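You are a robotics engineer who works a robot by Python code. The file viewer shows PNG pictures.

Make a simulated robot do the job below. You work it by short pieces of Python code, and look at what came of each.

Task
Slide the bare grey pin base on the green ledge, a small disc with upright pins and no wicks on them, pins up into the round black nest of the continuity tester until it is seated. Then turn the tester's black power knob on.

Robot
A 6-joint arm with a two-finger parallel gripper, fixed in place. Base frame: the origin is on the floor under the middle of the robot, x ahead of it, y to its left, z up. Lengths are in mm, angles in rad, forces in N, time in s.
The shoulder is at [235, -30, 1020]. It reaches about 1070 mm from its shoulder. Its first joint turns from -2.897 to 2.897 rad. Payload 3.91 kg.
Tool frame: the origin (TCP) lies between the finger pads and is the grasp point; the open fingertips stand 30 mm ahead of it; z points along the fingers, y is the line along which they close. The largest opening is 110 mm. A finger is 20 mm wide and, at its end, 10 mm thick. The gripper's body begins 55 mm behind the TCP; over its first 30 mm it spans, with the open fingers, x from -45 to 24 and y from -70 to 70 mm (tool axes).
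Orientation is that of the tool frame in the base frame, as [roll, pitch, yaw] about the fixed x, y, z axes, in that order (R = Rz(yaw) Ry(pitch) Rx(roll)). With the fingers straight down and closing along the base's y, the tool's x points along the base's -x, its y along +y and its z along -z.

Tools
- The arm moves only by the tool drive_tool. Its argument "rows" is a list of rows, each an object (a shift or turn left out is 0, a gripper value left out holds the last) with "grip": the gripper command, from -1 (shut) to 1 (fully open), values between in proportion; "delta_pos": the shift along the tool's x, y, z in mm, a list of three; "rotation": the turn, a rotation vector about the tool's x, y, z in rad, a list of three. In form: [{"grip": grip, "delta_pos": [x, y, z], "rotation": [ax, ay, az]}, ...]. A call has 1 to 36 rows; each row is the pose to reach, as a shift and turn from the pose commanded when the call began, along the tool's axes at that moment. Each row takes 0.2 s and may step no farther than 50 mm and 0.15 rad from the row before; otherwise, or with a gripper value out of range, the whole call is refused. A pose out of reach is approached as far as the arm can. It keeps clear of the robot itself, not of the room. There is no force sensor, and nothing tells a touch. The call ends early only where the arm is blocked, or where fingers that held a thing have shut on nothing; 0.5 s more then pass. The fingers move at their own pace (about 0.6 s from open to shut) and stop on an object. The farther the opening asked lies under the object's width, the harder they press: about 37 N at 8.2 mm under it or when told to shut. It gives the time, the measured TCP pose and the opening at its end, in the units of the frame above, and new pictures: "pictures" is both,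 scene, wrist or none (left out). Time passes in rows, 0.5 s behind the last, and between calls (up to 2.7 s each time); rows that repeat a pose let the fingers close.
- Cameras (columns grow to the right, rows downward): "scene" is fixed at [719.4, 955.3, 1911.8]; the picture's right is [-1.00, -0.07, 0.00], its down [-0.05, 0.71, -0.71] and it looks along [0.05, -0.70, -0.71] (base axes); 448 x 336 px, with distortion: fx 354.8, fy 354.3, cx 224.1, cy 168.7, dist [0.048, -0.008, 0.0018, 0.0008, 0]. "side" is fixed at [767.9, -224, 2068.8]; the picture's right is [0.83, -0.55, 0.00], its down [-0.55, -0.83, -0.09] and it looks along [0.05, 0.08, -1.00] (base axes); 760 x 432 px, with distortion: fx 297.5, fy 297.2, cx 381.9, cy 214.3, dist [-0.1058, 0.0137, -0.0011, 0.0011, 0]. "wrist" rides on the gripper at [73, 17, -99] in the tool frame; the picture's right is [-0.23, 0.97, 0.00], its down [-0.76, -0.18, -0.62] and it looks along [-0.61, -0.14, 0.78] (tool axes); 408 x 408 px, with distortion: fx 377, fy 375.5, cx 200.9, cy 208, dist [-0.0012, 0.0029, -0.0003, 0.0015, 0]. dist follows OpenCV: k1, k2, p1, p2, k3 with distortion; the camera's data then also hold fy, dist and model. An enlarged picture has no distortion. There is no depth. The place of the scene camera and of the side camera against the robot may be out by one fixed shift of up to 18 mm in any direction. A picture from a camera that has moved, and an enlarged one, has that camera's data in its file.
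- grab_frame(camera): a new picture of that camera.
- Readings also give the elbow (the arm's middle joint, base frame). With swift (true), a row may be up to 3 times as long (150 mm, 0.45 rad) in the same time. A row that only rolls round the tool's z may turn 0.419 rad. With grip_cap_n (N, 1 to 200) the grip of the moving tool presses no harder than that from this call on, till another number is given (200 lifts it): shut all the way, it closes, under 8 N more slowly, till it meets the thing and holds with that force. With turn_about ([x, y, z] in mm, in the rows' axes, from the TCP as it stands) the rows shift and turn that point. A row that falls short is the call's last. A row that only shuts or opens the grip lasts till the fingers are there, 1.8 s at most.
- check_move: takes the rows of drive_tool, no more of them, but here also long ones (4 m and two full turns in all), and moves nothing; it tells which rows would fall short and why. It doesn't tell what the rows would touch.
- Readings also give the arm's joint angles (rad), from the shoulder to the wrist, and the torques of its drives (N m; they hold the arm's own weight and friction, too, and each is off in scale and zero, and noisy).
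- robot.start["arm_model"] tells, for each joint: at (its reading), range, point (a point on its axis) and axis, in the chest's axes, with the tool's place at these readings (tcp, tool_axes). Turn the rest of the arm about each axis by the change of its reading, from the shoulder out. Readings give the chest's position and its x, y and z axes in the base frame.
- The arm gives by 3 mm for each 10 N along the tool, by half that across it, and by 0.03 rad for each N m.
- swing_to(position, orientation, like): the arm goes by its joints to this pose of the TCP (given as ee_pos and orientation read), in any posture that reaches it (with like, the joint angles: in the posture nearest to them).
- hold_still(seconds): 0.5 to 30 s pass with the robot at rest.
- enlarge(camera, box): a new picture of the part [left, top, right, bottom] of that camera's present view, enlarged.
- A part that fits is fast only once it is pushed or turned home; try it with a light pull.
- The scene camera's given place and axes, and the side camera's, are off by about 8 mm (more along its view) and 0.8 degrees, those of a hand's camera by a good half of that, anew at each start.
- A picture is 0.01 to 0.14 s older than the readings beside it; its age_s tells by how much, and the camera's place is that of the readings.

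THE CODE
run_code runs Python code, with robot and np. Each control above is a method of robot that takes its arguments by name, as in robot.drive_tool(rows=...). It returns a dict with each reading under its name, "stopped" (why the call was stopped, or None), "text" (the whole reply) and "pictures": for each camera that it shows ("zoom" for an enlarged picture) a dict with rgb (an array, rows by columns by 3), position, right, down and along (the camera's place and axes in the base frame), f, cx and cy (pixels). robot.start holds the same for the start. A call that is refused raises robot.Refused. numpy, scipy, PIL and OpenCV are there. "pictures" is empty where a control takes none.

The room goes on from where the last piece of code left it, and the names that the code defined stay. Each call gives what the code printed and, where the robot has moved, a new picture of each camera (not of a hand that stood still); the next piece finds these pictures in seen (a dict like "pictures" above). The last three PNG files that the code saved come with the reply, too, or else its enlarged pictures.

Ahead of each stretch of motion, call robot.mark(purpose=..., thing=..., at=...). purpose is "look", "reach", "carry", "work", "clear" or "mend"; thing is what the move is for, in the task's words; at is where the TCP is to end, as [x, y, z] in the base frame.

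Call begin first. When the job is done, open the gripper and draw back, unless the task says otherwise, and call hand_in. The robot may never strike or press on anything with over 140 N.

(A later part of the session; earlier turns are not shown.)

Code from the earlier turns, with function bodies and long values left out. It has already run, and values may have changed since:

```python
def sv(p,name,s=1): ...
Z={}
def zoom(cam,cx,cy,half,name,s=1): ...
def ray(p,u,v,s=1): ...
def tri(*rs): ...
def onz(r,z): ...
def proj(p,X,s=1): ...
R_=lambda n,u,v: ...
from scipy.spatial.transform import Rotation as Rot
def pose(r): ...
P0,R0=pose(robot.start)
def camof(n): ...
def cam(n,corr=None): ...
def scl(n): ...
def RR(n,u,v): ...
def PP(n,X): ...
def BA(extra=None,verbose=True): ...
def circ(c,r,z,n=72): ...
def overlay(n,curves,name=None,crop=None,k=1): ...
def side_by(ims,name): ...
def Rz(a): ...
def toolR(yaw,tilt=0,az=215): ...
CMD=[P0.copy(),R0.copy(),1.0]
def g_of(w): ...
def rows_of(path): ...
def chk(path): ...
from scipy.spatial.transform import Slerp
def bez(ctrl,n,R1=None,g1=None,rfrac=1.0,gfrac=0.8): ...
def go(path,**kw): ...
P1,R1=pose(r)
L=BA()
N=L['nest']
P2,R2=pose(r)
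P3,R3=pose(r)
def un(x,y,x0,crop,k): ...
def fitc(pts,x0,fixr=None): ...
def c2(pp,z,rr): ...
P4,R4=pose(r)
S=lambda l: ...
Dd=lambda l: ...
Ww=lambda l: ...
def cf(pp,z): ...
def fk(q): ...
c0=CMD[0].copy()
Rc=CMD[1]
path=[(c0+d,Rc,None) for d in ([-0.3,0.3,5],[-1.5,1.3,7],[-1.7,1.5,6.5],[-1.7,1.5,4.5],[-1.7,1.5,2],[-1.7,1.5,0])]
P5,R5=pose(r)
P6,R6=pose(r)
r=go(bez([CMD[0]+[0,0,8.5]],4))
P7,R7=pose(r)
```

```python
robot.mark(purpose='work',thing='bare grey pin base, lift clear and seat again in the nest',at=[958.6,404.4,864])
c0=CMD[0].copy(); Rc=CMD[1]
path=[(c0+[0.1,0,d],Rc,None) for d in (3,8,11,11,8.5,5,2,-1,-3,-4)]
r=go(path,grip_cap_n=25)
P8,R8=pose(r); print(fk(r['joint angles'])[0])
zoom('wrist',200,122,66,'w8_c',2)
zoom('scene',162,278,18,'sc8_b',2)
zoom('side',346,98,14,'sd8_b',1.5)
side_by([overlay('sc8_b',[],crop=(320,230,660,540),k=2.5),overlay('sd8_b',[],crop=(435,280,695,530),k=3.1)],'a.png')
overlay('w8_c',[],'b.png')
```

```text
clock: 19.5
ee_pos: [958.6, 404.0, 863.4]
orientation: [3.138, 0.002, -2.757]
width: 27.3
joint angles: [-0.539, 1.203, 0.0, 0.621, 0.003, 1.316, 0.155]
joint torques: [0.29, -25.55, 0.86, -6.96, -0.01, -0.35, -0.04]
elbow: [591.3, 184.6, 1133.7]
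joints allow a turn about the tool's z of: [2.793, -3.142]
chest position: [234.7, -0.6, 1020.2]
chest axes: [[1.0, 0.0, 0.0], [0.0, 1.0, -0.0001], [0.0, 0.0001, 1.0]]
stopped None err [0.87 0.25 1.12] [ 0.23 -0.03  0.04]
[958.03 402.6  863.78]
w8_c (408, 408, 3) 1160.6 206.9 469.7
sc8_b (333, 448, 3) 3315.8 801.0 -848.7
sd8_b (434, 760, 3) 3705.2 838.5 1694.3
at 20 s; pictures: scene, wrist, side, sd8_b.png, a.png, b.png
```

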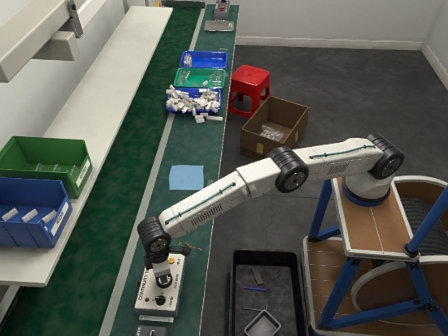

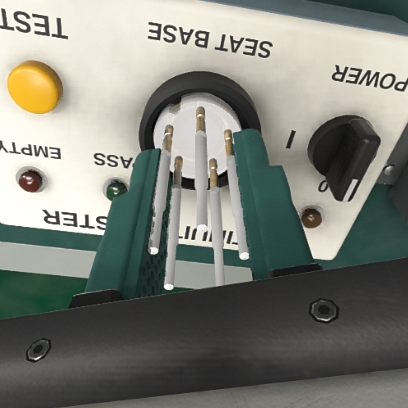

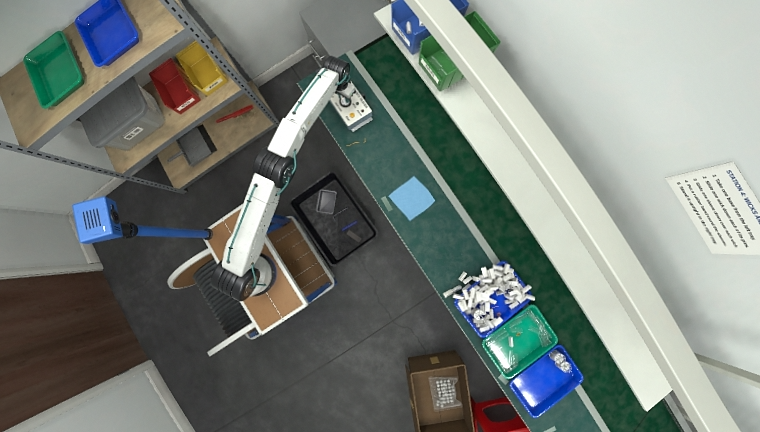

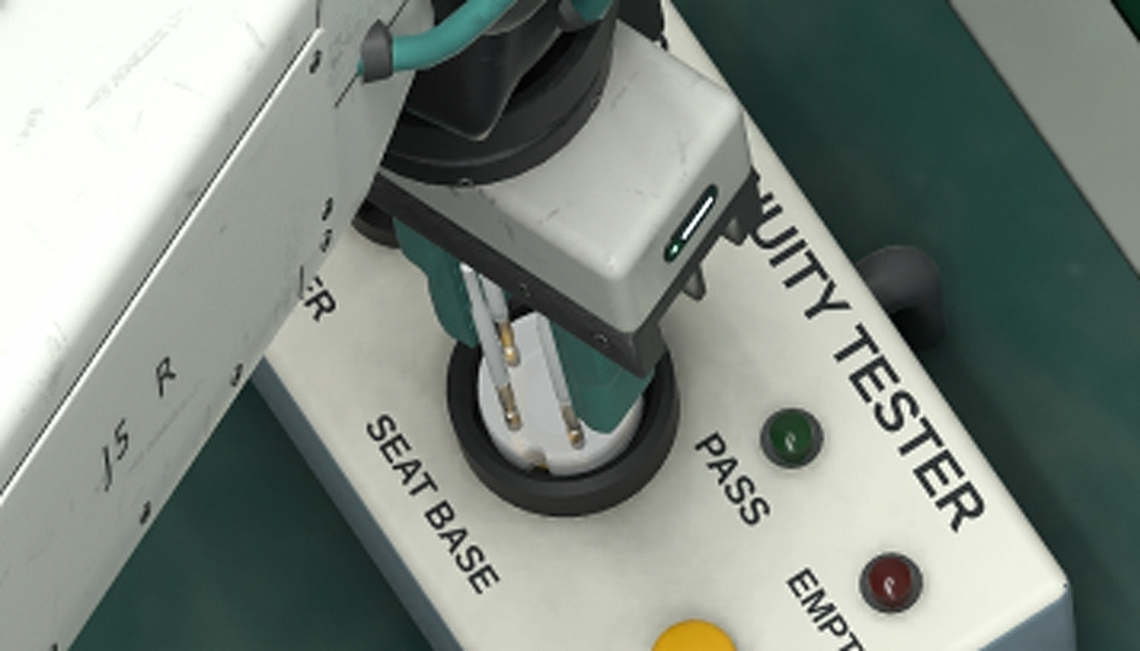

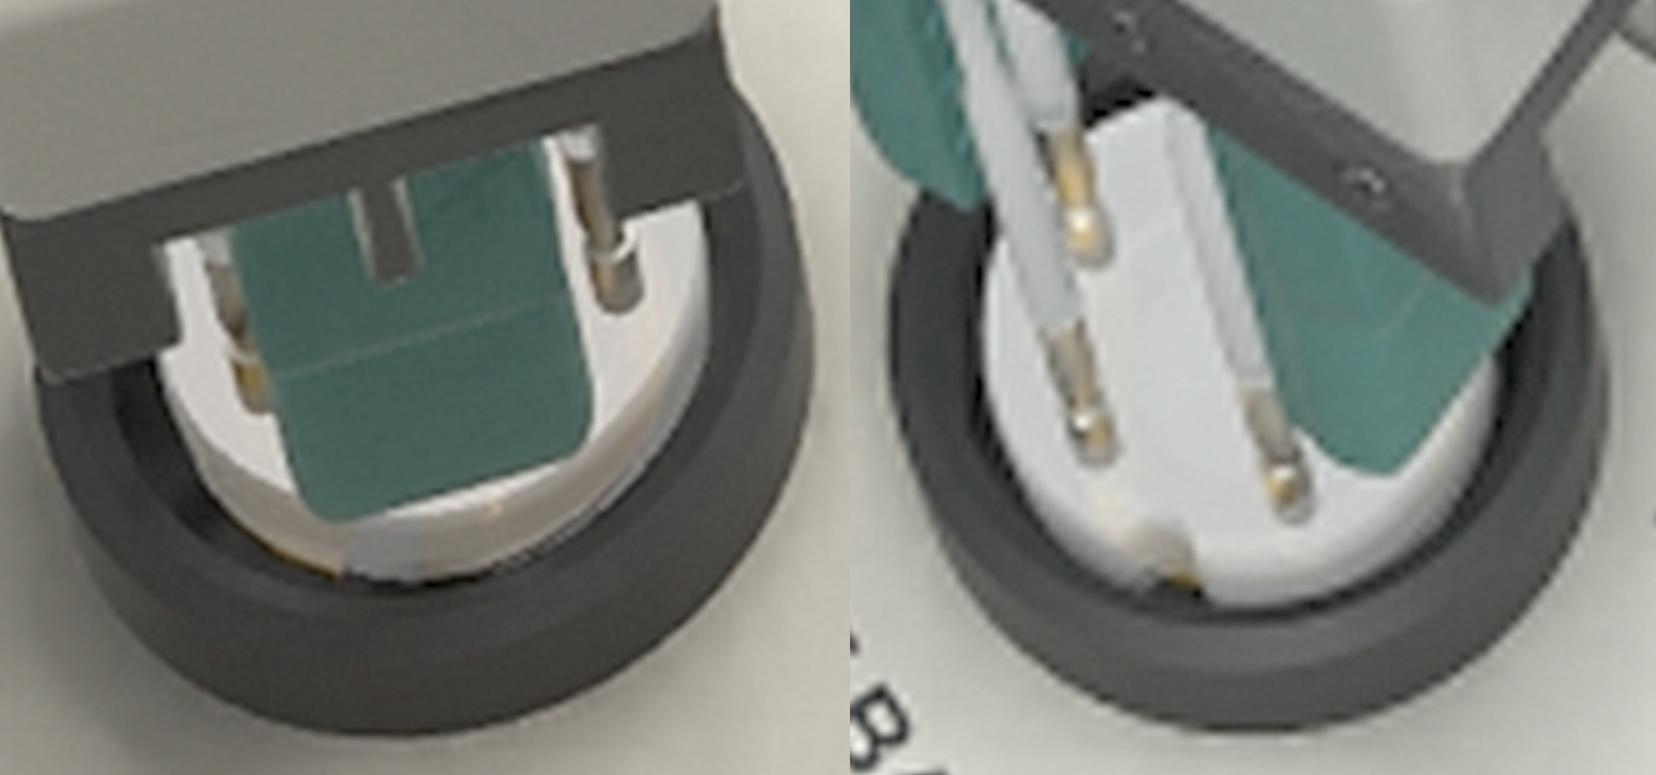

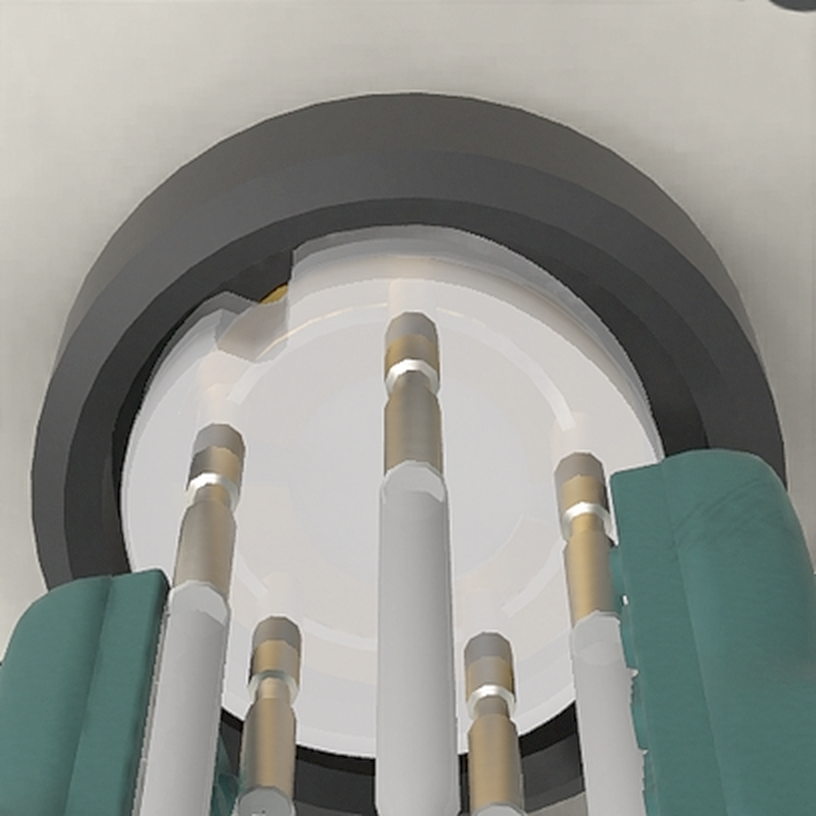

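```python
robot.mark(purpose='work',thing='bare grey pin base, press home in the nest',at=[959,404.4,862])
c0=CMD[0].copy(); Rc=CMD[1]
path=[(c0+d,Rc,None) for d in ([1.1,0.9,0.3],[1.1,0.9,-1],[1.0,0.8,-4],[0.8,0.7,-6.5],[0.8,0.7,-7.5])]
r=go(path)
P9,R9=pose(r); print(fk(r['joint angles'])[0])
zoom('wrist',200,122,66,'w9_c',2)
zoom('wrist',335,152,60,'w9_k',2)
zoom('scene',162,278,18,'sc9_b',2)
zoom('side',346,98,14,'sd9_b',1.5)
side_by([overlay('sc9_b',[],crop=(320,230,660,540),k=2.5),overlay('sd9_b',[],crop=(435,280,695,530),k=3.1)],'a.png')
overlay('w9_c',[],'b.png')
K=np.array([956.7,470.7])
def rect(c,a,b,z):
    t=np.linspace(-1,1,15); return np.array([[c[0]+a*u,c[1]+b*s,z] for u in t for s in(-1,1)]+[[c[0]+a*s,c[1]+b*u,z] for u in t[::2] for s in(-1,1)])
cs=[circ(K,15.5,804.7),circ(K,14.8,810.7),rect(K,16,4.5,829.3),rect(K,16,4.5,810.7)]
side_by([overlay('sc_t',cs,crop=(320,380,530,570),k=2.7),overlay('sd_t',cs,crop=(385,140,540,290),k=3.4),overlay('w3_k',cs,crop=(170,110,700,720),k=0.84)],'c.png')
```

```text
clock: 20.9
ee_pos: [958.7, 406.1, 862.8]
orientation: [3.138, 0.008, -2.759]
width: 27.4
joint angles: [-0.541, 1.208, 0.0, 0.613, 0.002, 1.314, 0.155]
joint torques: [1.03, -19.03, 0.5, -2.38, 0.05, 0.23, -0.15]
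elbow: [594.0, 185.5, 1134.8]
joints allow a turn about the tool's z of: [2.793, -3.142]
chest position: [234.4, -0.8, 1020.3]
chest axes: [[1.0, 0.0, 0.0003], [0.0, 1.0, 0.0001], [-0.0003, -0.0001, 1.0]]
stopped None err [0.17 1.65 8.02] [ 0.36 -0.35 -0.08]
[958.81 404.8  862.98]
w9_c (408, 408, 3) 1160.6 206.9 469.7
w9_k (408, 408, 3) 1277.9 -249.7 394.3
sc9_b (333, 448, 3) 3315.8 801.0 -848.7
sd9_b (434, 760, 3) 3705.2 838.5 1694.3
at 21 s; pictures: scene, wrist, side, a.png, b.png, c.png
```

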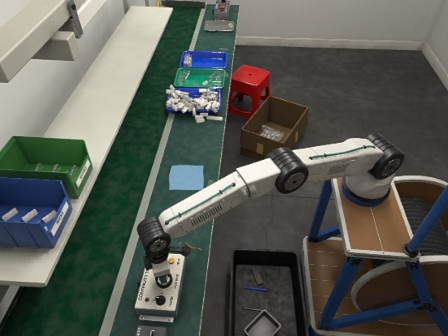

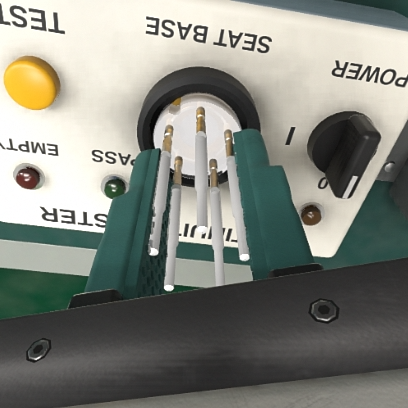

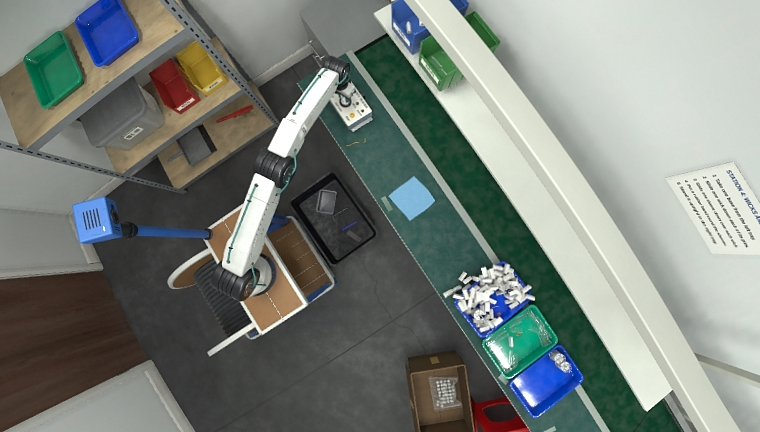

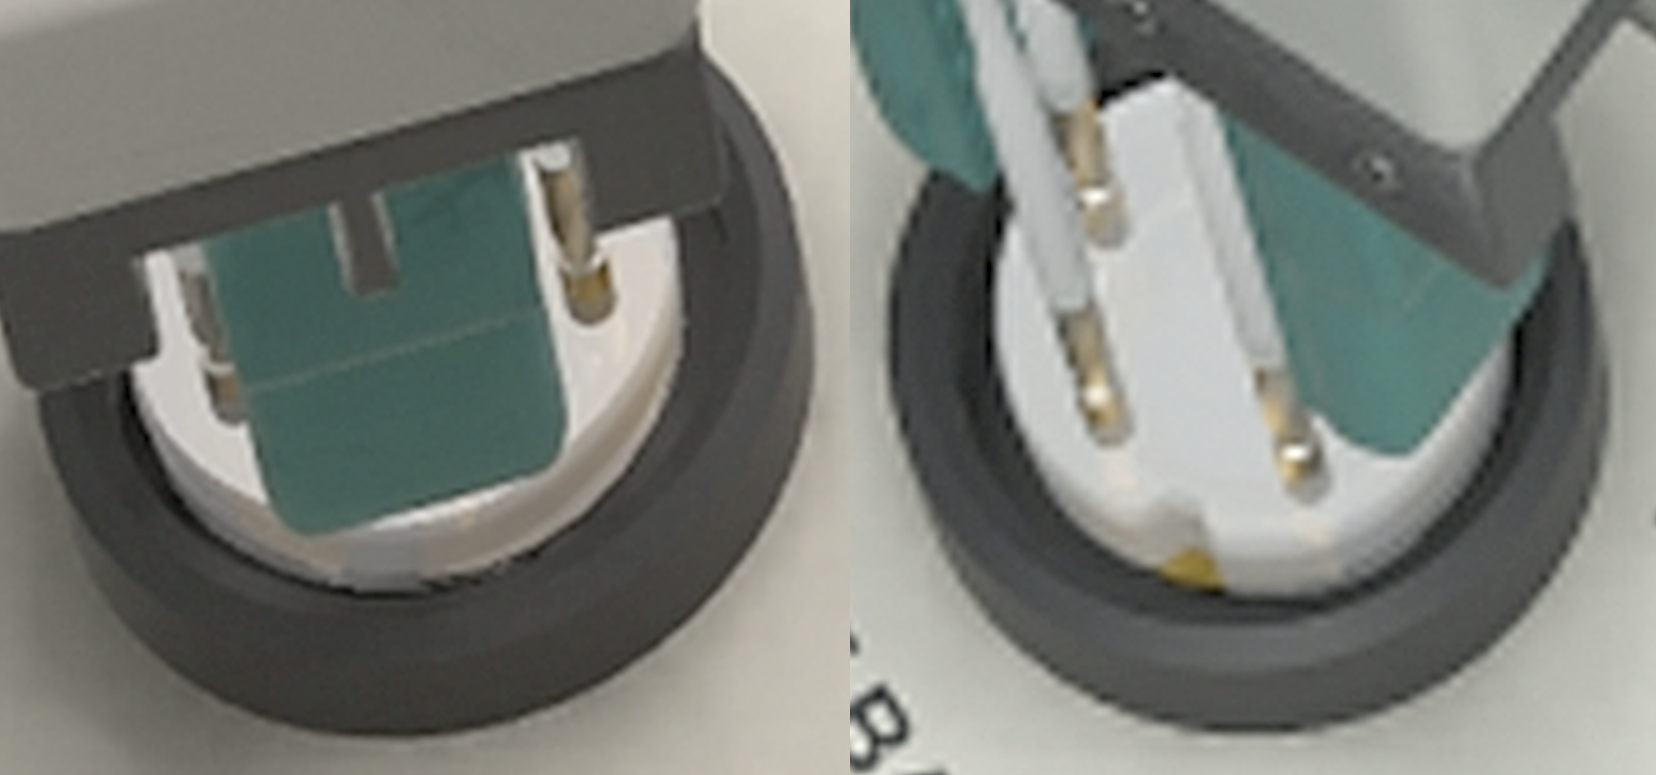

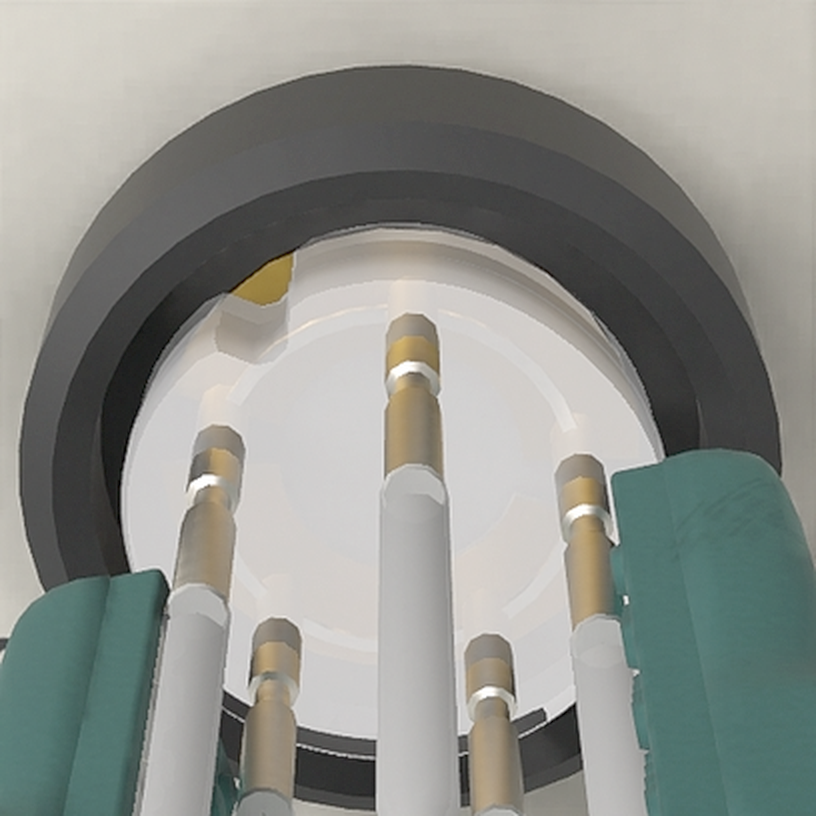

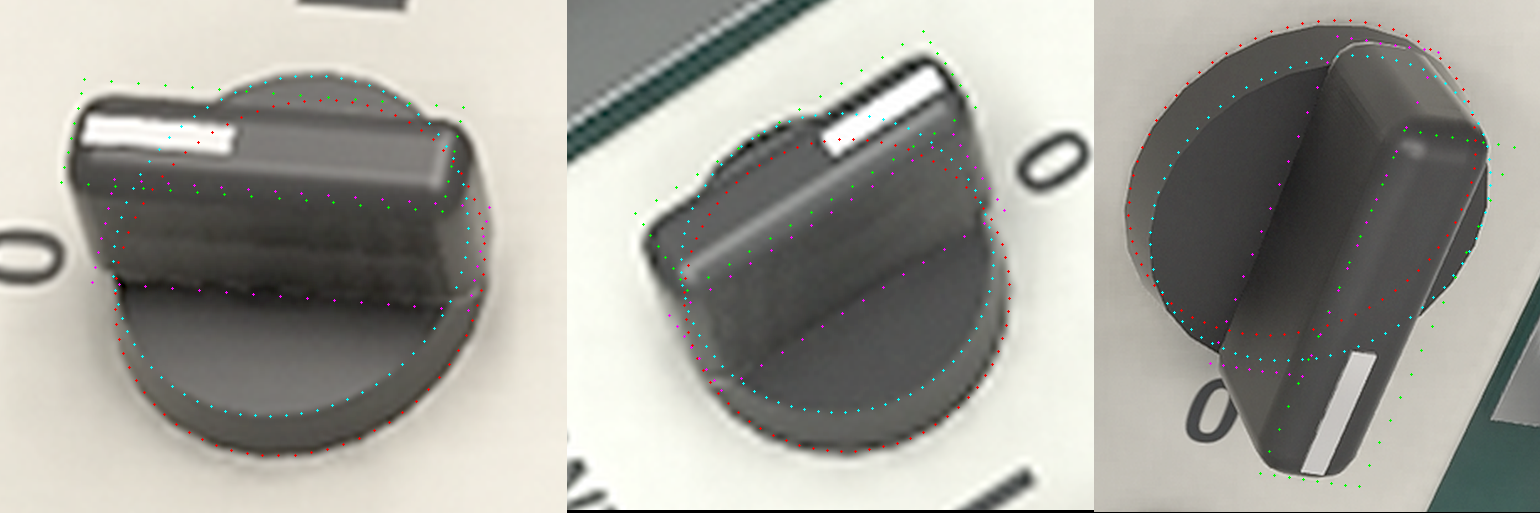

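```python
OFF=np.array([0.5,0.7,0.4])
KP=np.array([956.7,470.7,823.0])   # point of the knob's axis that lies between the pads
def kpose(yaw,tilt,az,h=0):
    R=toolR(yaw,tilt,az); return KP+[0,0,h]-R[:,2]*23.5-OFF, R
pins=np.array([[N[0]+13.4*np.cos(a),N[1]+13.4*np.sin(a),z] for a in np.radians(40+72*np.arange(5)) for z in np.linspace(818,891.3,30)])
def clear(p,R,w):
    q=(pins-(p+OFF))@R
    boxes={'tip':([-10,w/2,5],[10,w/2+10,30]),'fing':([-13,w/2,-55],[13,w/2+20,8]),'body':([-45,0,-150],[24,70,-55])}
    q[:,1]=np.abs(q[:,1])
    return {k:round(float(np.linalg.norm(np.maximum(0,np.maximum(np.array(a)-q,q-np.array(b))),axis=1).min()-2),1) for k,(a,b) in boxes.items()}
def wr(p,R): return np.linalg.norm(p-R[:,2]*205-[234.7,-30.7,1020.3])
def sched(u): return (-90*u, 7.6-0.9*np.sin(np.pi*u)-0.4*u, 184+50*u)
for u in np.linspace(0,1,7):
    p,R=kpose(*sched(u)); print(round(u,2),p,round(wr(p,R),1),'cross',np.degrees(R[2,1]).round(1),clear(p,R,30),clear(p,R,9))
c0=CMD[0].copy(); Rc=CMD[1]
rel=c0+[0.2,0.1,7.0]
pk,Rk=kpose(*sched(0),h=28)
save=list(CMD); CMD[0]=rel; CMD[2]=g_of(50)
tr=bez([rel+[0,0,70],rel+[0,0,90],rel+[0,0,105],[pk[0],pk[1],965],[pk[0],pk[1],935],pk],16)
sl=Slerp([0,1],Rot.from_matrix([Rc,Rk])); TR=[]
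for p,_,_ in tr:
    u=np.clip((p[1]-rel[1]-3)/(pk[1]-rel[1]-3),0,1); w=50-20*u
    TR.append((p,sl(u).as_matrix(),g_of(w))); print(p,round(w),round(wr(p,TR[-1][1])),clear(p,TR[-1][1],w))
CMD[:]=save
print(chk([(rel,Rc,None)]+TR+[(*kpose(*sched(u)),None) for u in np.linspace(0,1,7)]))
```

```text
0.0 [953.1  469.78 845.89] 852.9 cross 0.5 {'tip': 28.2, 'fing': 17.8, 'body': 6.6} {'tip': 38.7, 'fing': 28.3, 'body': 6.6}
0.17 [953.37 469.38 845.92] 852.7 cross 3.2 {'tip': 26.5, 'fing': 14.5, 'body': 5.5} {'tip': 37.0, 'fing': 24.6, 'body': 5.5}
0.33 [953.64 469.03 845.94] 852.9 cross 5.2 {'tip': 26.1, 'fing': 16.4, 'body': 4.6} {'tip': 35.2, 'fing': 23.4, 'body': 4.6}
0.5 [953.87 468.71 845.95] 853.0 cross 6.2 {'tip': 29.1, 'fing': 22.8, 'body': 3.7} {'tip': 35.1, 'fing': 25.7, 'body': 3.7}
0.67 [954.07 468.37 845.95] 852.7 cross 6.5 {'tip': 34.3, 'fing': 30.3, 'body': 4.5} {'tip': 36.7, 'fing': 30.3, 'body': 4.5}
0.83 [954.25 468.   845.93] 852.1 cross 5.8 {'tip': 39.6, 'fing': 33.7, 'body': 4.6} {'tip': 39.6, 'fing': 33.4, 'body': 4.6}
1.0 [954.47 467.62 845.91] 851.7 cross 4.2 {'tip': 43.5, 'fing': 35.5, 'body': 3.8} {'tip': 41.7, 'fing': 33.3, 'body': 3.8}
[958.73 404.55 863.75] 50 846 {'tip': 10.3, 'fing': 10.3, 'body': 25.9}
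[958.73 404.55 869.58] 50 847 {'tip': 10.3, 'fing': 10.3, 'body': 31.7}
[958.73 404.56 879.05] 50 847 {'tip': 10.3, 'fing': 10.3, 'body': 41.2}
[958.73 404.59 891.79] 50 848 {'tip': 10.2, 'fing': 10.2, 'body': 53.9}
[958.71 404.83 907.32] 50 850 {'tip': 10.0, 'fing': 12.7, 'body': 69.4}
[958.61 406.03 924.99] 50 853 {'tip': 9.6, 'fing': 26.2, 'body': 87.1}
[958.14 411.47 943.27] 49 856 {'tip': 20.8, 'fing': 42.6, 'body': 105.2}
[956.74 427.67 953.58] 44 858 {'tip': 30.9, 'fing': 52.2, 'body': 114.9}
[955.09 446.74 949.12] 37 859 {'tip': 25.6, 'fing': 47.5, 'body': 109.6}
[953.94 460.09 935.62] 33 859 {'tip': 21.5, 'fing': 34.9, 'body': 95.7}
[953.38 466.56 919.21] 31 858 {'tip': 24.6, 'fing': 23.6, 'body': 79.3}
[953.17 468.95 903.88] 30 857 {'tip': 27.3, 'fing': 17.8, 'body': 64.1}
[953.11 469.64 891.16] 30 856 {'tip': 28.1, 'fing': 18.0, 'body': 51.5}
[953.1  469.77 881.69] 30 855 {'tip': 28.2, 'fing': 18.1, 'body': 42.1}
[953.1  469.78 875.86] 30 854 {'tip': 28.2, 'fing': 18.0, 'body': 36.3}
[953.1  469.78 873.89] 30 854 {'tip': 28.2, 'fing': 18.0, 'body': 34.4}
every row is in reach
at 21 s; pictures: scene, wrist, side
```

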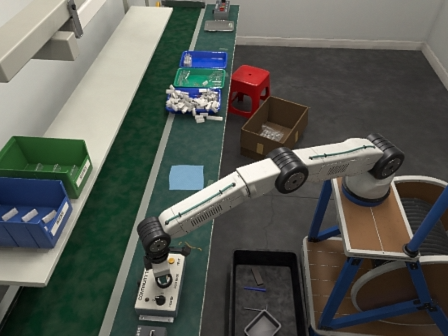

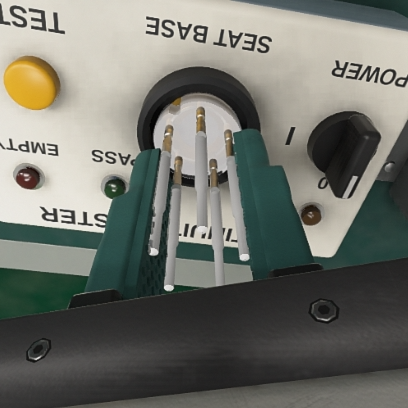

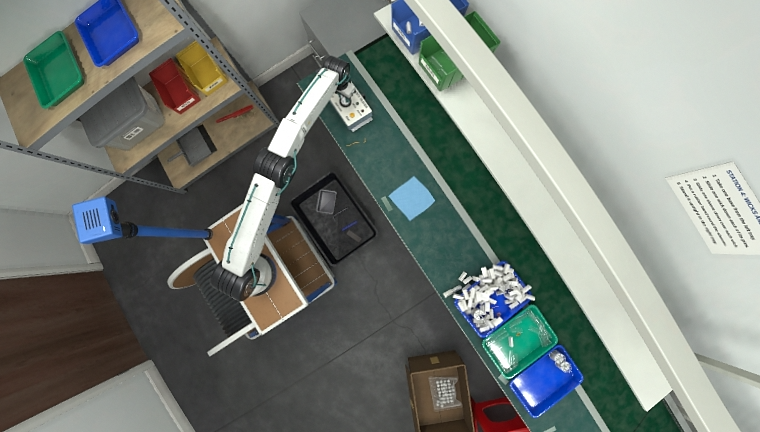

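```python
def sched(u): return (-90*u, 8.5-1.0*np.sin(np.pi*u)-1.7*u, 182+33*u)
pk,Rk=kpose(*sched(0),h=24)
robot.mark(purpose='clear',thing='bare grey pin base, seated in the nest',at=(rel+OFF).tolist())
r=go([(c0+[0.1,0,4],Rc,None),(rel,Rc,None),(rel,Rc,g_of(50))])
assert r['width']>45 and r['stopped'] is None
tr=bez([rel+[0,0,70],rel+[0,0,90],rel+[0,0,100],[pk[0],pk[1],960],[pk[0],pk[1],932],pk],16)
sl=Slerp([0,1],Rot.from_matrix([Rc,Rk])); TR=[]
for p,_,_ in tr:
    u=np.clip((p[1]-rel[1]-1)/(pk[1]-rel[1]-1),0,1); w=50-20*u
    TR.append((p,sl(u).as_matrix(),g_of(w)))
print(min(min(clear(p,R,(g+1)*55).values()) for p,R,g in TR), max(wr(p,R) for p,R,g in TR))
robot.mark(purpose='reach',thing="tester's black power knob",at=(kpose(*sched(0))[0]+OFF).tolist())
r=go(TR)
P10,R10=pose(r); print(fk(r['joint angles'])[0])
zoom('wrist',204,180,130,'w10',2)
zoom('scene',162,288,26,'sc10',2)
zoom('side',342,94,20,'sd10',1.5)
```

```text
clock: 22.2
ee_pos: [959.1, 405.0, 861.8]
orientation: [3.14, 0.004, -2.759]
width: 50.4
joint angles: [-0.541, 1.21, 0.0, 0.611, 0.002, 1.318, 0.155]
joint torques: [0.2, -26.82, 1.03, -6.82, 0.05, -0.12, 0.01]
elbow: [588.4, 186.0, 1131.2]
joints allow a turn about the tool's z of: [2.793, -3.142]
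chest position: [234.8, -0.6, 1020.2]
chest axes: [[1.0, 0.0, -0.0001], [0.0, 1.0, -0.0001], [0.0001, 0.0001, 1.0]]
stopped None err [0.37 0.45 0.02] [ 0.17 -0.18 -0.08]
9.3 856.5753345708414
clock: 25.7
ee_pos: [954.3, 471.1, 869.6]
orientation: [3.136, 0.146, 3.141]
width: 31.3
joint angles: [-0.628, 1.241, 0.0, 0.536, -0.086, 1.243, 0.649]
joint torques: [0.46, -27.56, 0.69, -7.42, 0.07, -0.18, -0.13]
elbow: [576.6, 218.0, 1118.8]
joints allow a turn about the tool's z of: [2.269, -3.665]
chest position: [234.9, -0.6, 1020.2]
chest axes: [[1.0, 0.0, -0.0002], [0.0, 1.0, -0.0001], [0.0002, 0.0001, 1.0]]
stopped None err [ 1.57  1.22 -0.24] [ 0.02  0.13 -0.01]
[952.3  469.67 870.23]
w10 (408, 408, 3) 588.7 199.4 247.8
sc10 (333, 448, 3) 2283.7 620.9 -595.5
sd10 (434, 760, 3) 2992.3 794.1 1455.4
at 26 s; pictures: scene, wrist, side, w10.png, sc10.png, sd10.png
```

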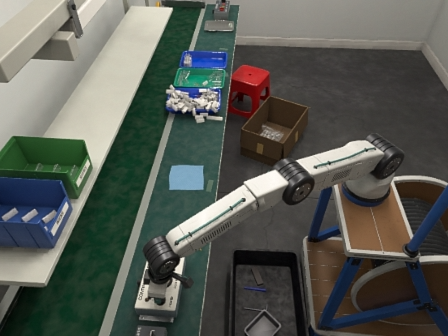

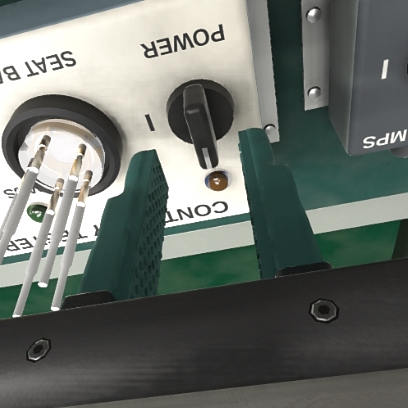

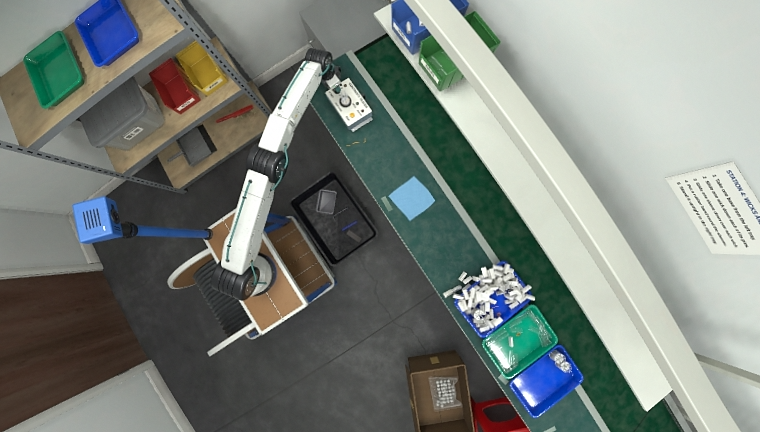

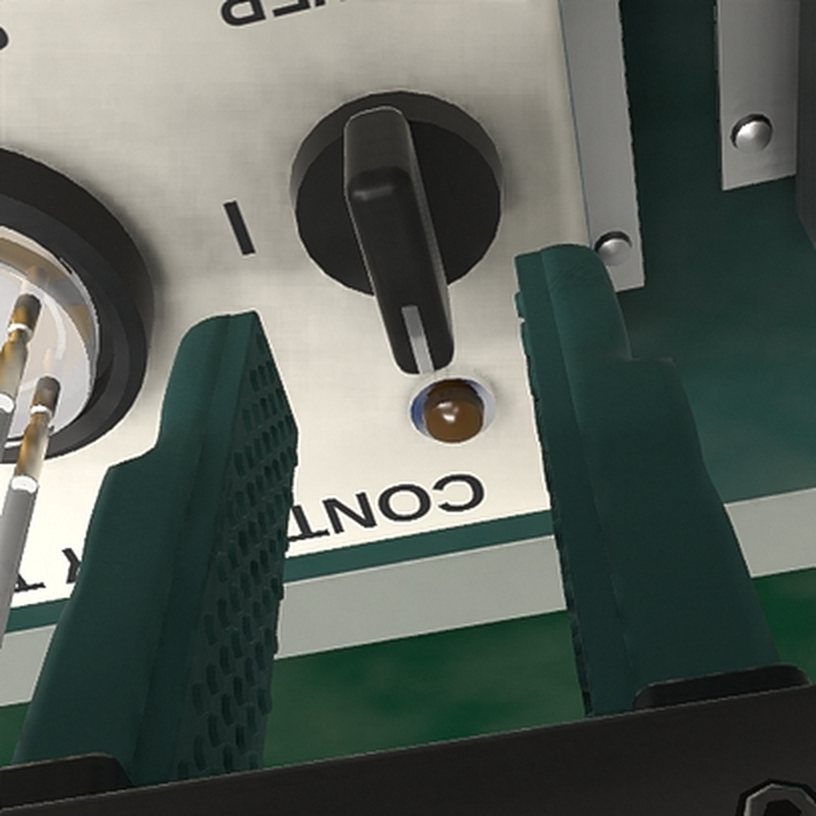

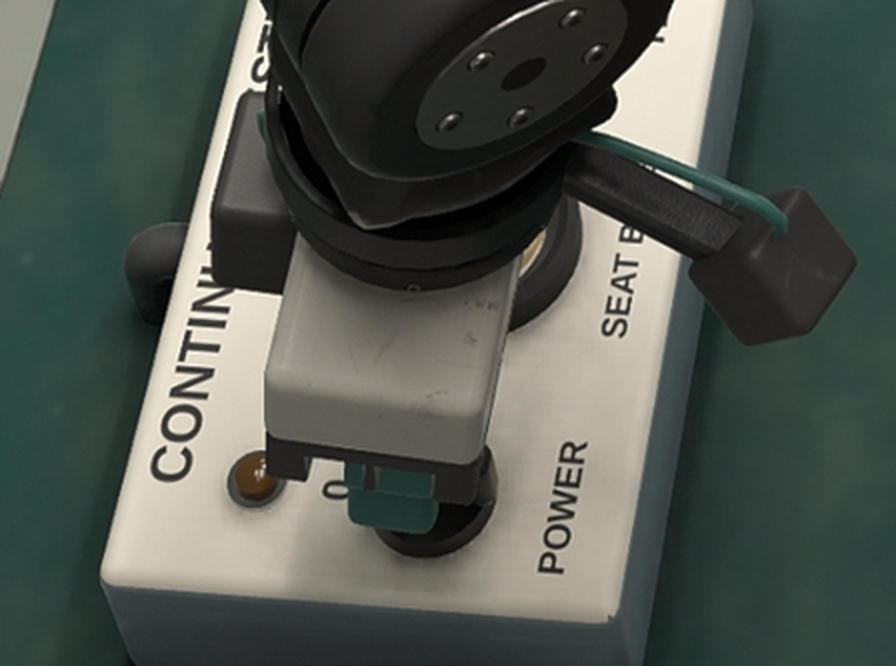

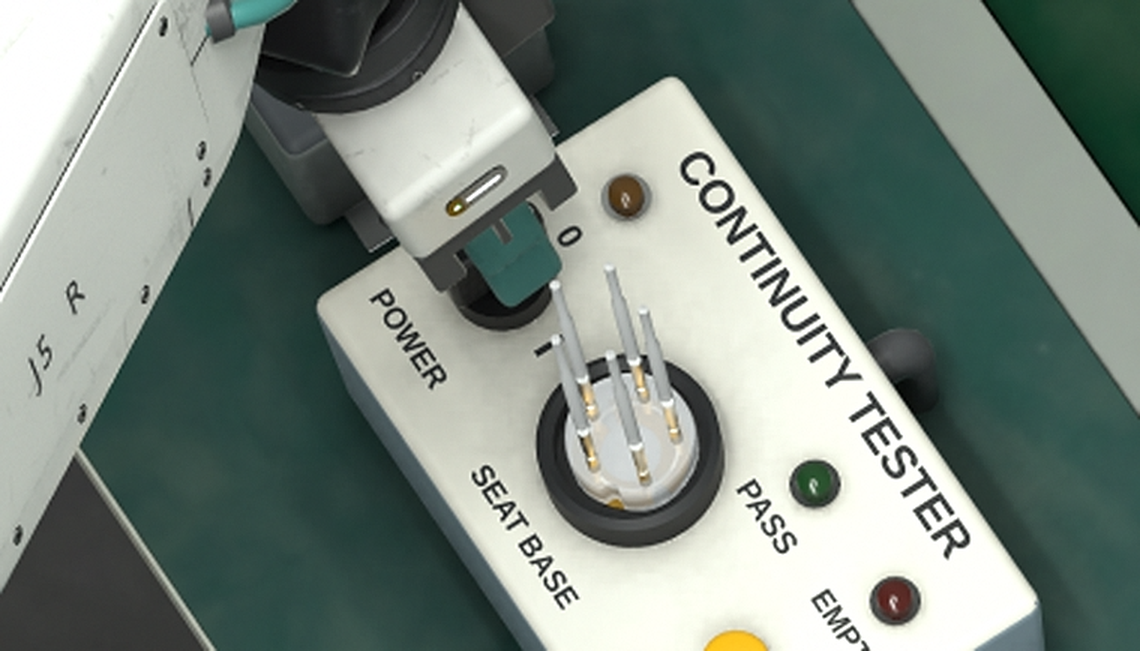

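```python
sets=[('w_t',P0,R0),('w1_b',P1,R1),('w2_b',P2,R2),('w3_b',P3,R3),('w4_c',P4,R4),('w5_c',P5,R5),('w6_c',P6,R6),('w7_c',P7,R7),('w8_c',P8,R8),('w9_c',P9,R9),('w10',P10,R10)]
MT={k:np.mean([R.T@(Z[n][k]-(P if k=='position' else 0)) for n,P,R in sets],0) for k in ['position','right','down','along']}
print(MT)
def intool(n):
    Z[n+'T']=dict(Z[n],**MT); return n+'T'
n=intool('w10')
for k,uv in [('kin',(408,306)),('kout',(426,373)),('I',(240,227))]:
    o,d=RR(n,*uv); print(k,onz((P10+R10@o,R10@d),L[k][2])-L[k])
print('finger in scene',onz(RR('sc10',391,530),(P10+R10@[0,24.6,30])[2])-(P10+R10@[0,24.6,30]))
print('finger in side',onz(RR('sd10',536,291),(P10+R10@[0,-24.6,30])[2])-(P10+R10@[0,-24.6,30]))
tips=np.array([onz(RR('sd10',*uv),891) for uv in [(555,285),(610,268),(644,312),(610,355),(556,339)]]); print(tips.mean(0),N)
for u in np.linspace(0,1,7):
    p,R=kpose(*sched(u)); print(round(u,2),p,round(wr(p,R),1),'cross',np.degrees(R[2,1]).round(1),clear(p,R,30))
```

```text
{'position': array([ 73.6 ,  16.18, -99.23]), 'right': array([-0.23,  0.97, -0.  ]), 'down': array([-0.76, -0.18, -0.62]), 'along': array([-0.61, -0.14,  0.78])}
kin [-0.24  1.74  0.  ]
kout [0.03 1.54 0.  ]
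I [0.35 2.22 0.  ]
finger in scene [-1.48 -0.3  -0.  ]
finger in side [-1.47 -3.   -0.  ]
[959.11 402.55 891.  ] [958.43 402.87 809.28]
0.0 [952.73 469.88 845.84] 850.5 cross 0.3 {'tip': 28.3, 'fing': 18.0, 'body': 6.9}
0.17 [953.07 469.59 845.89] 851.5 cross 2.9 {'tip': 26.6, 'fing': 15.2, 'body': 6.1}
0.33 [953.38 469.35 845.92] 852.7 cross 4.8 {'tip': 26.4, 'fing': 16.8, 'body': 5.4}
0.5 [953.62 469.14 845.94] 853.3 cross 5.9 {'tip': 29.4, 'fing': 23.1, 'body': 4.9}
0.67 [953.77 468.92 845.95] 853.3 cross 6.5 {'tip': 34.7, 'fing': 31.5, 'body': 6.0}
0.83 [953.86 468.67 845.95] 852.6 cross 6.4 {'tip': 40.2, 'fing': 36.0, 'body': 7.1}
1.0 [953.92 468.4  845.93] 851.7 cross 5.6 {'tip': 44.2, 'fing': 37.3, 'body': 6.7}
at 26 s; pictures: none, as the robot has not moved
```

```python
OFF=np.array([0.6,-0.3,0.4])
pk,Rk=kpose(*sched(0))
robot.mark(purpose='reach',thing="tester's black power knob",at=(pk+OFF).tolist())
path=bez([pk],5,None,g_of(24),gfrac=1)+[(pk,Rk,-1.0)]
r=go(path,grip_cap_n=18)
P11,R11=pose(r); print(fk(r['joint angles'])[0])
zoom('wrist',204,180,130,'w11',2)
zoom('side',342,94,20,'sd11',1.5)
```

```text
clock: 28.7
ee_pos: [953.6, 470.6, 848.3]
orientation: [3.139, 0.147, -3.141]
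width: 8.9
joint angles: [-0.628, 1.274, 0.0, 0.522, -0.089, 1.227, 0.654]
joint torques: [0.48, -27.24, 0.68, -7.28, -0.06, -0.29, -0.06]
elbow: [576.6, 218.1, 1105.4]
joints allow a turn about the tool's z of: [2.269, -3.665]
chest position: [234.8, -0.6, 1020.2]
chest axes: [[1.0, 0.0, -0.0001], [0.0, 1.0, -0.0001], [0.0001, 0.0001, 1.0]]
stopped None err [ 0.97 -0.28  2.46] [-0.15  0.07  0.03]
[953.81 470.17 848.13]
w11 (408, 408, 3) 588.7 199.4 247.8
sd11 (434, 760, 3) 2992.3 794.1 1455.4
at 29 s; pictures: scene, wrist, side, w11.png, sd11.png
```

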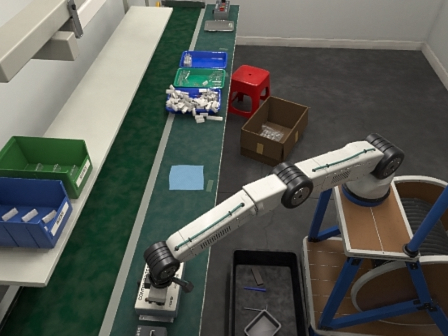

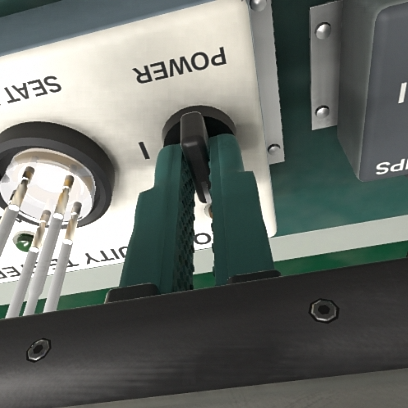

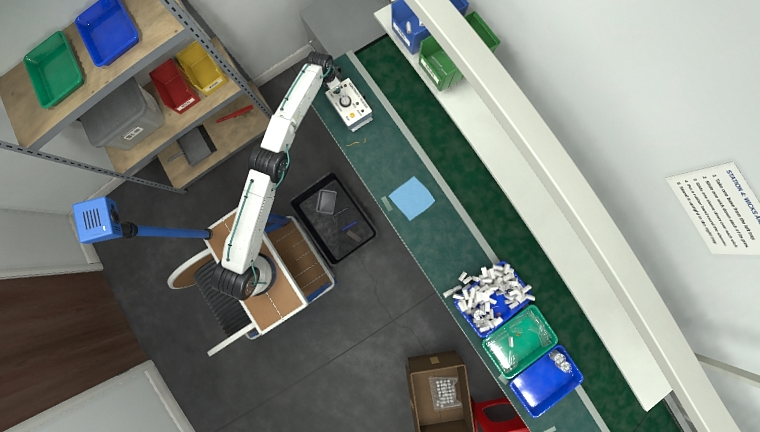

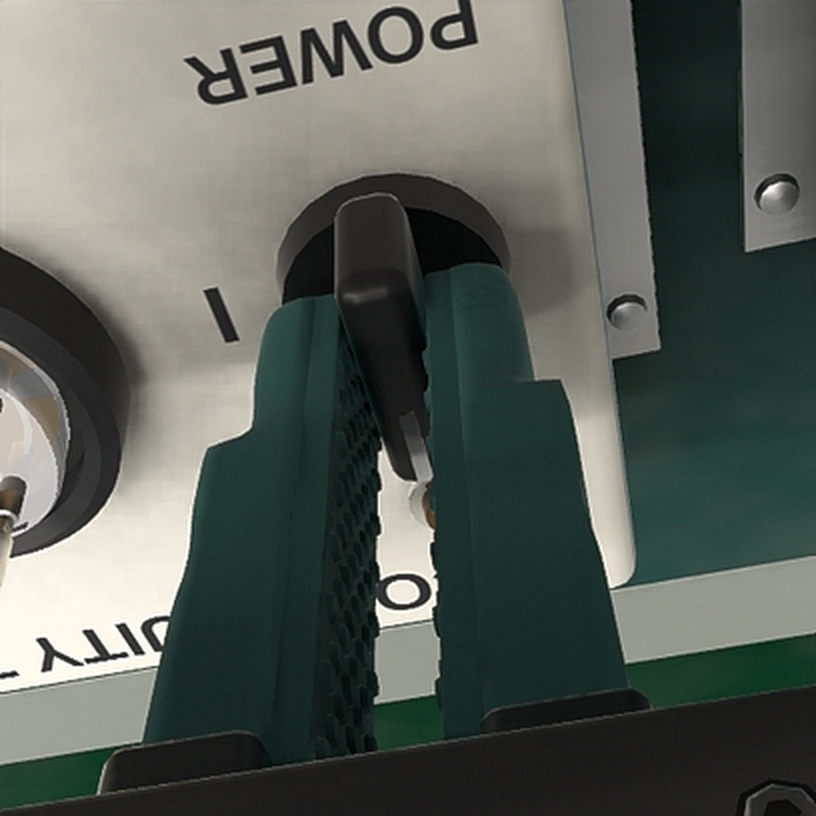

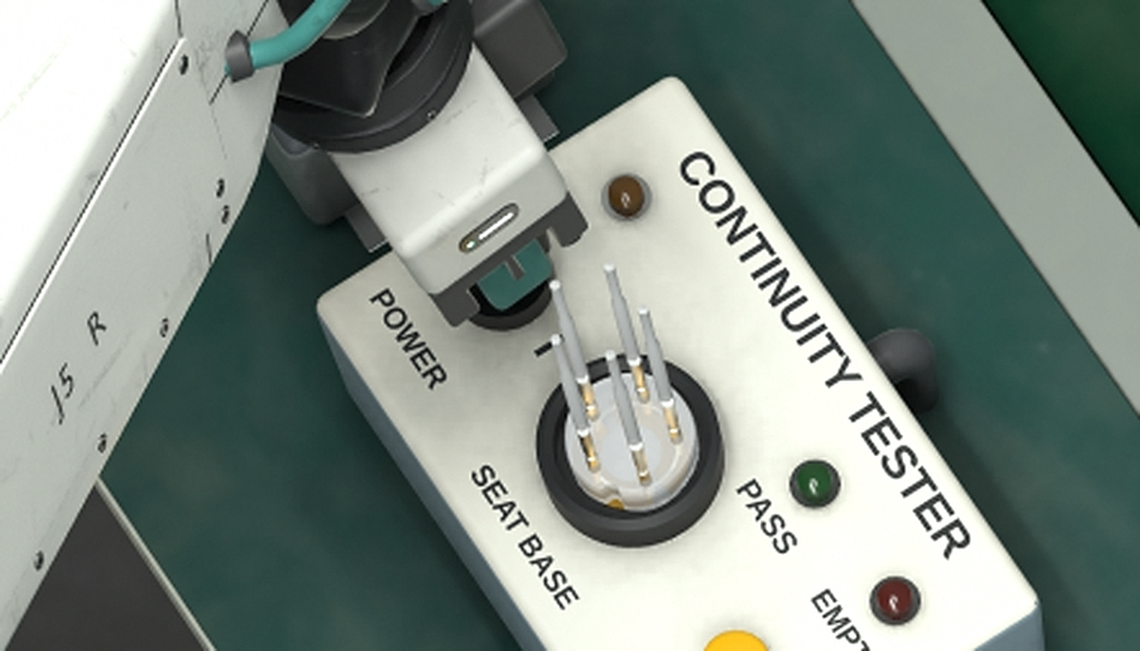

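```python
n=18
path=[(*kpose(*sched(0.5-0.5*np.cos(np.pi*i/n))),None) for i in range(1,n+1)]
robot.mark(purpose='work',thing="tester's black power knob, turn on",at=(path[-1][0]+OFF).tolist())
r=go(path)
zoom('wrist',204,180,150,'w12',2)
zoom('side',342,94,20,'sd12',1.5)
zoom('scene',162,288,26,'sc12',2)
```

```text
clock: 32.5
ee_pos: [953.7, 470.1, 846.2]
orientation: [3.051, -0.067, 1.577]
width: 10.1
joint angles: [-0.606, 1.279, 0.0, 0.511, 0.005, 1.239, 2.173]
joint torques: [0.04, -26.44, 0.54, -6.42, 0.21, 0.57, -0.08]
elbow: [583.5, 211.9, 1102.4]
joints allow a turn about the tool's z of: [0.698, -5.061]
chest position: [234.9, -0.6, 1020.2]
chest axes: [[1.0, 0.0, -0.0002], [0.0, 1.0, -0.0001], [0.0002, 0.0001, 1.0]]
stopped None err [-0.12  0.7   0.27] [-0.06  0.39  0.19]
w12 (408, 408, 3) 510.2 200.2 241.9
sd12 (434, 760, 3) 2992.3 794.1 1455.4
sc12 (333, 448, 3) 2283.7 620.9 -595.5
at 32 s; pictures: scene, wrist, side, w12.png, sd12.png, sc12.png
```

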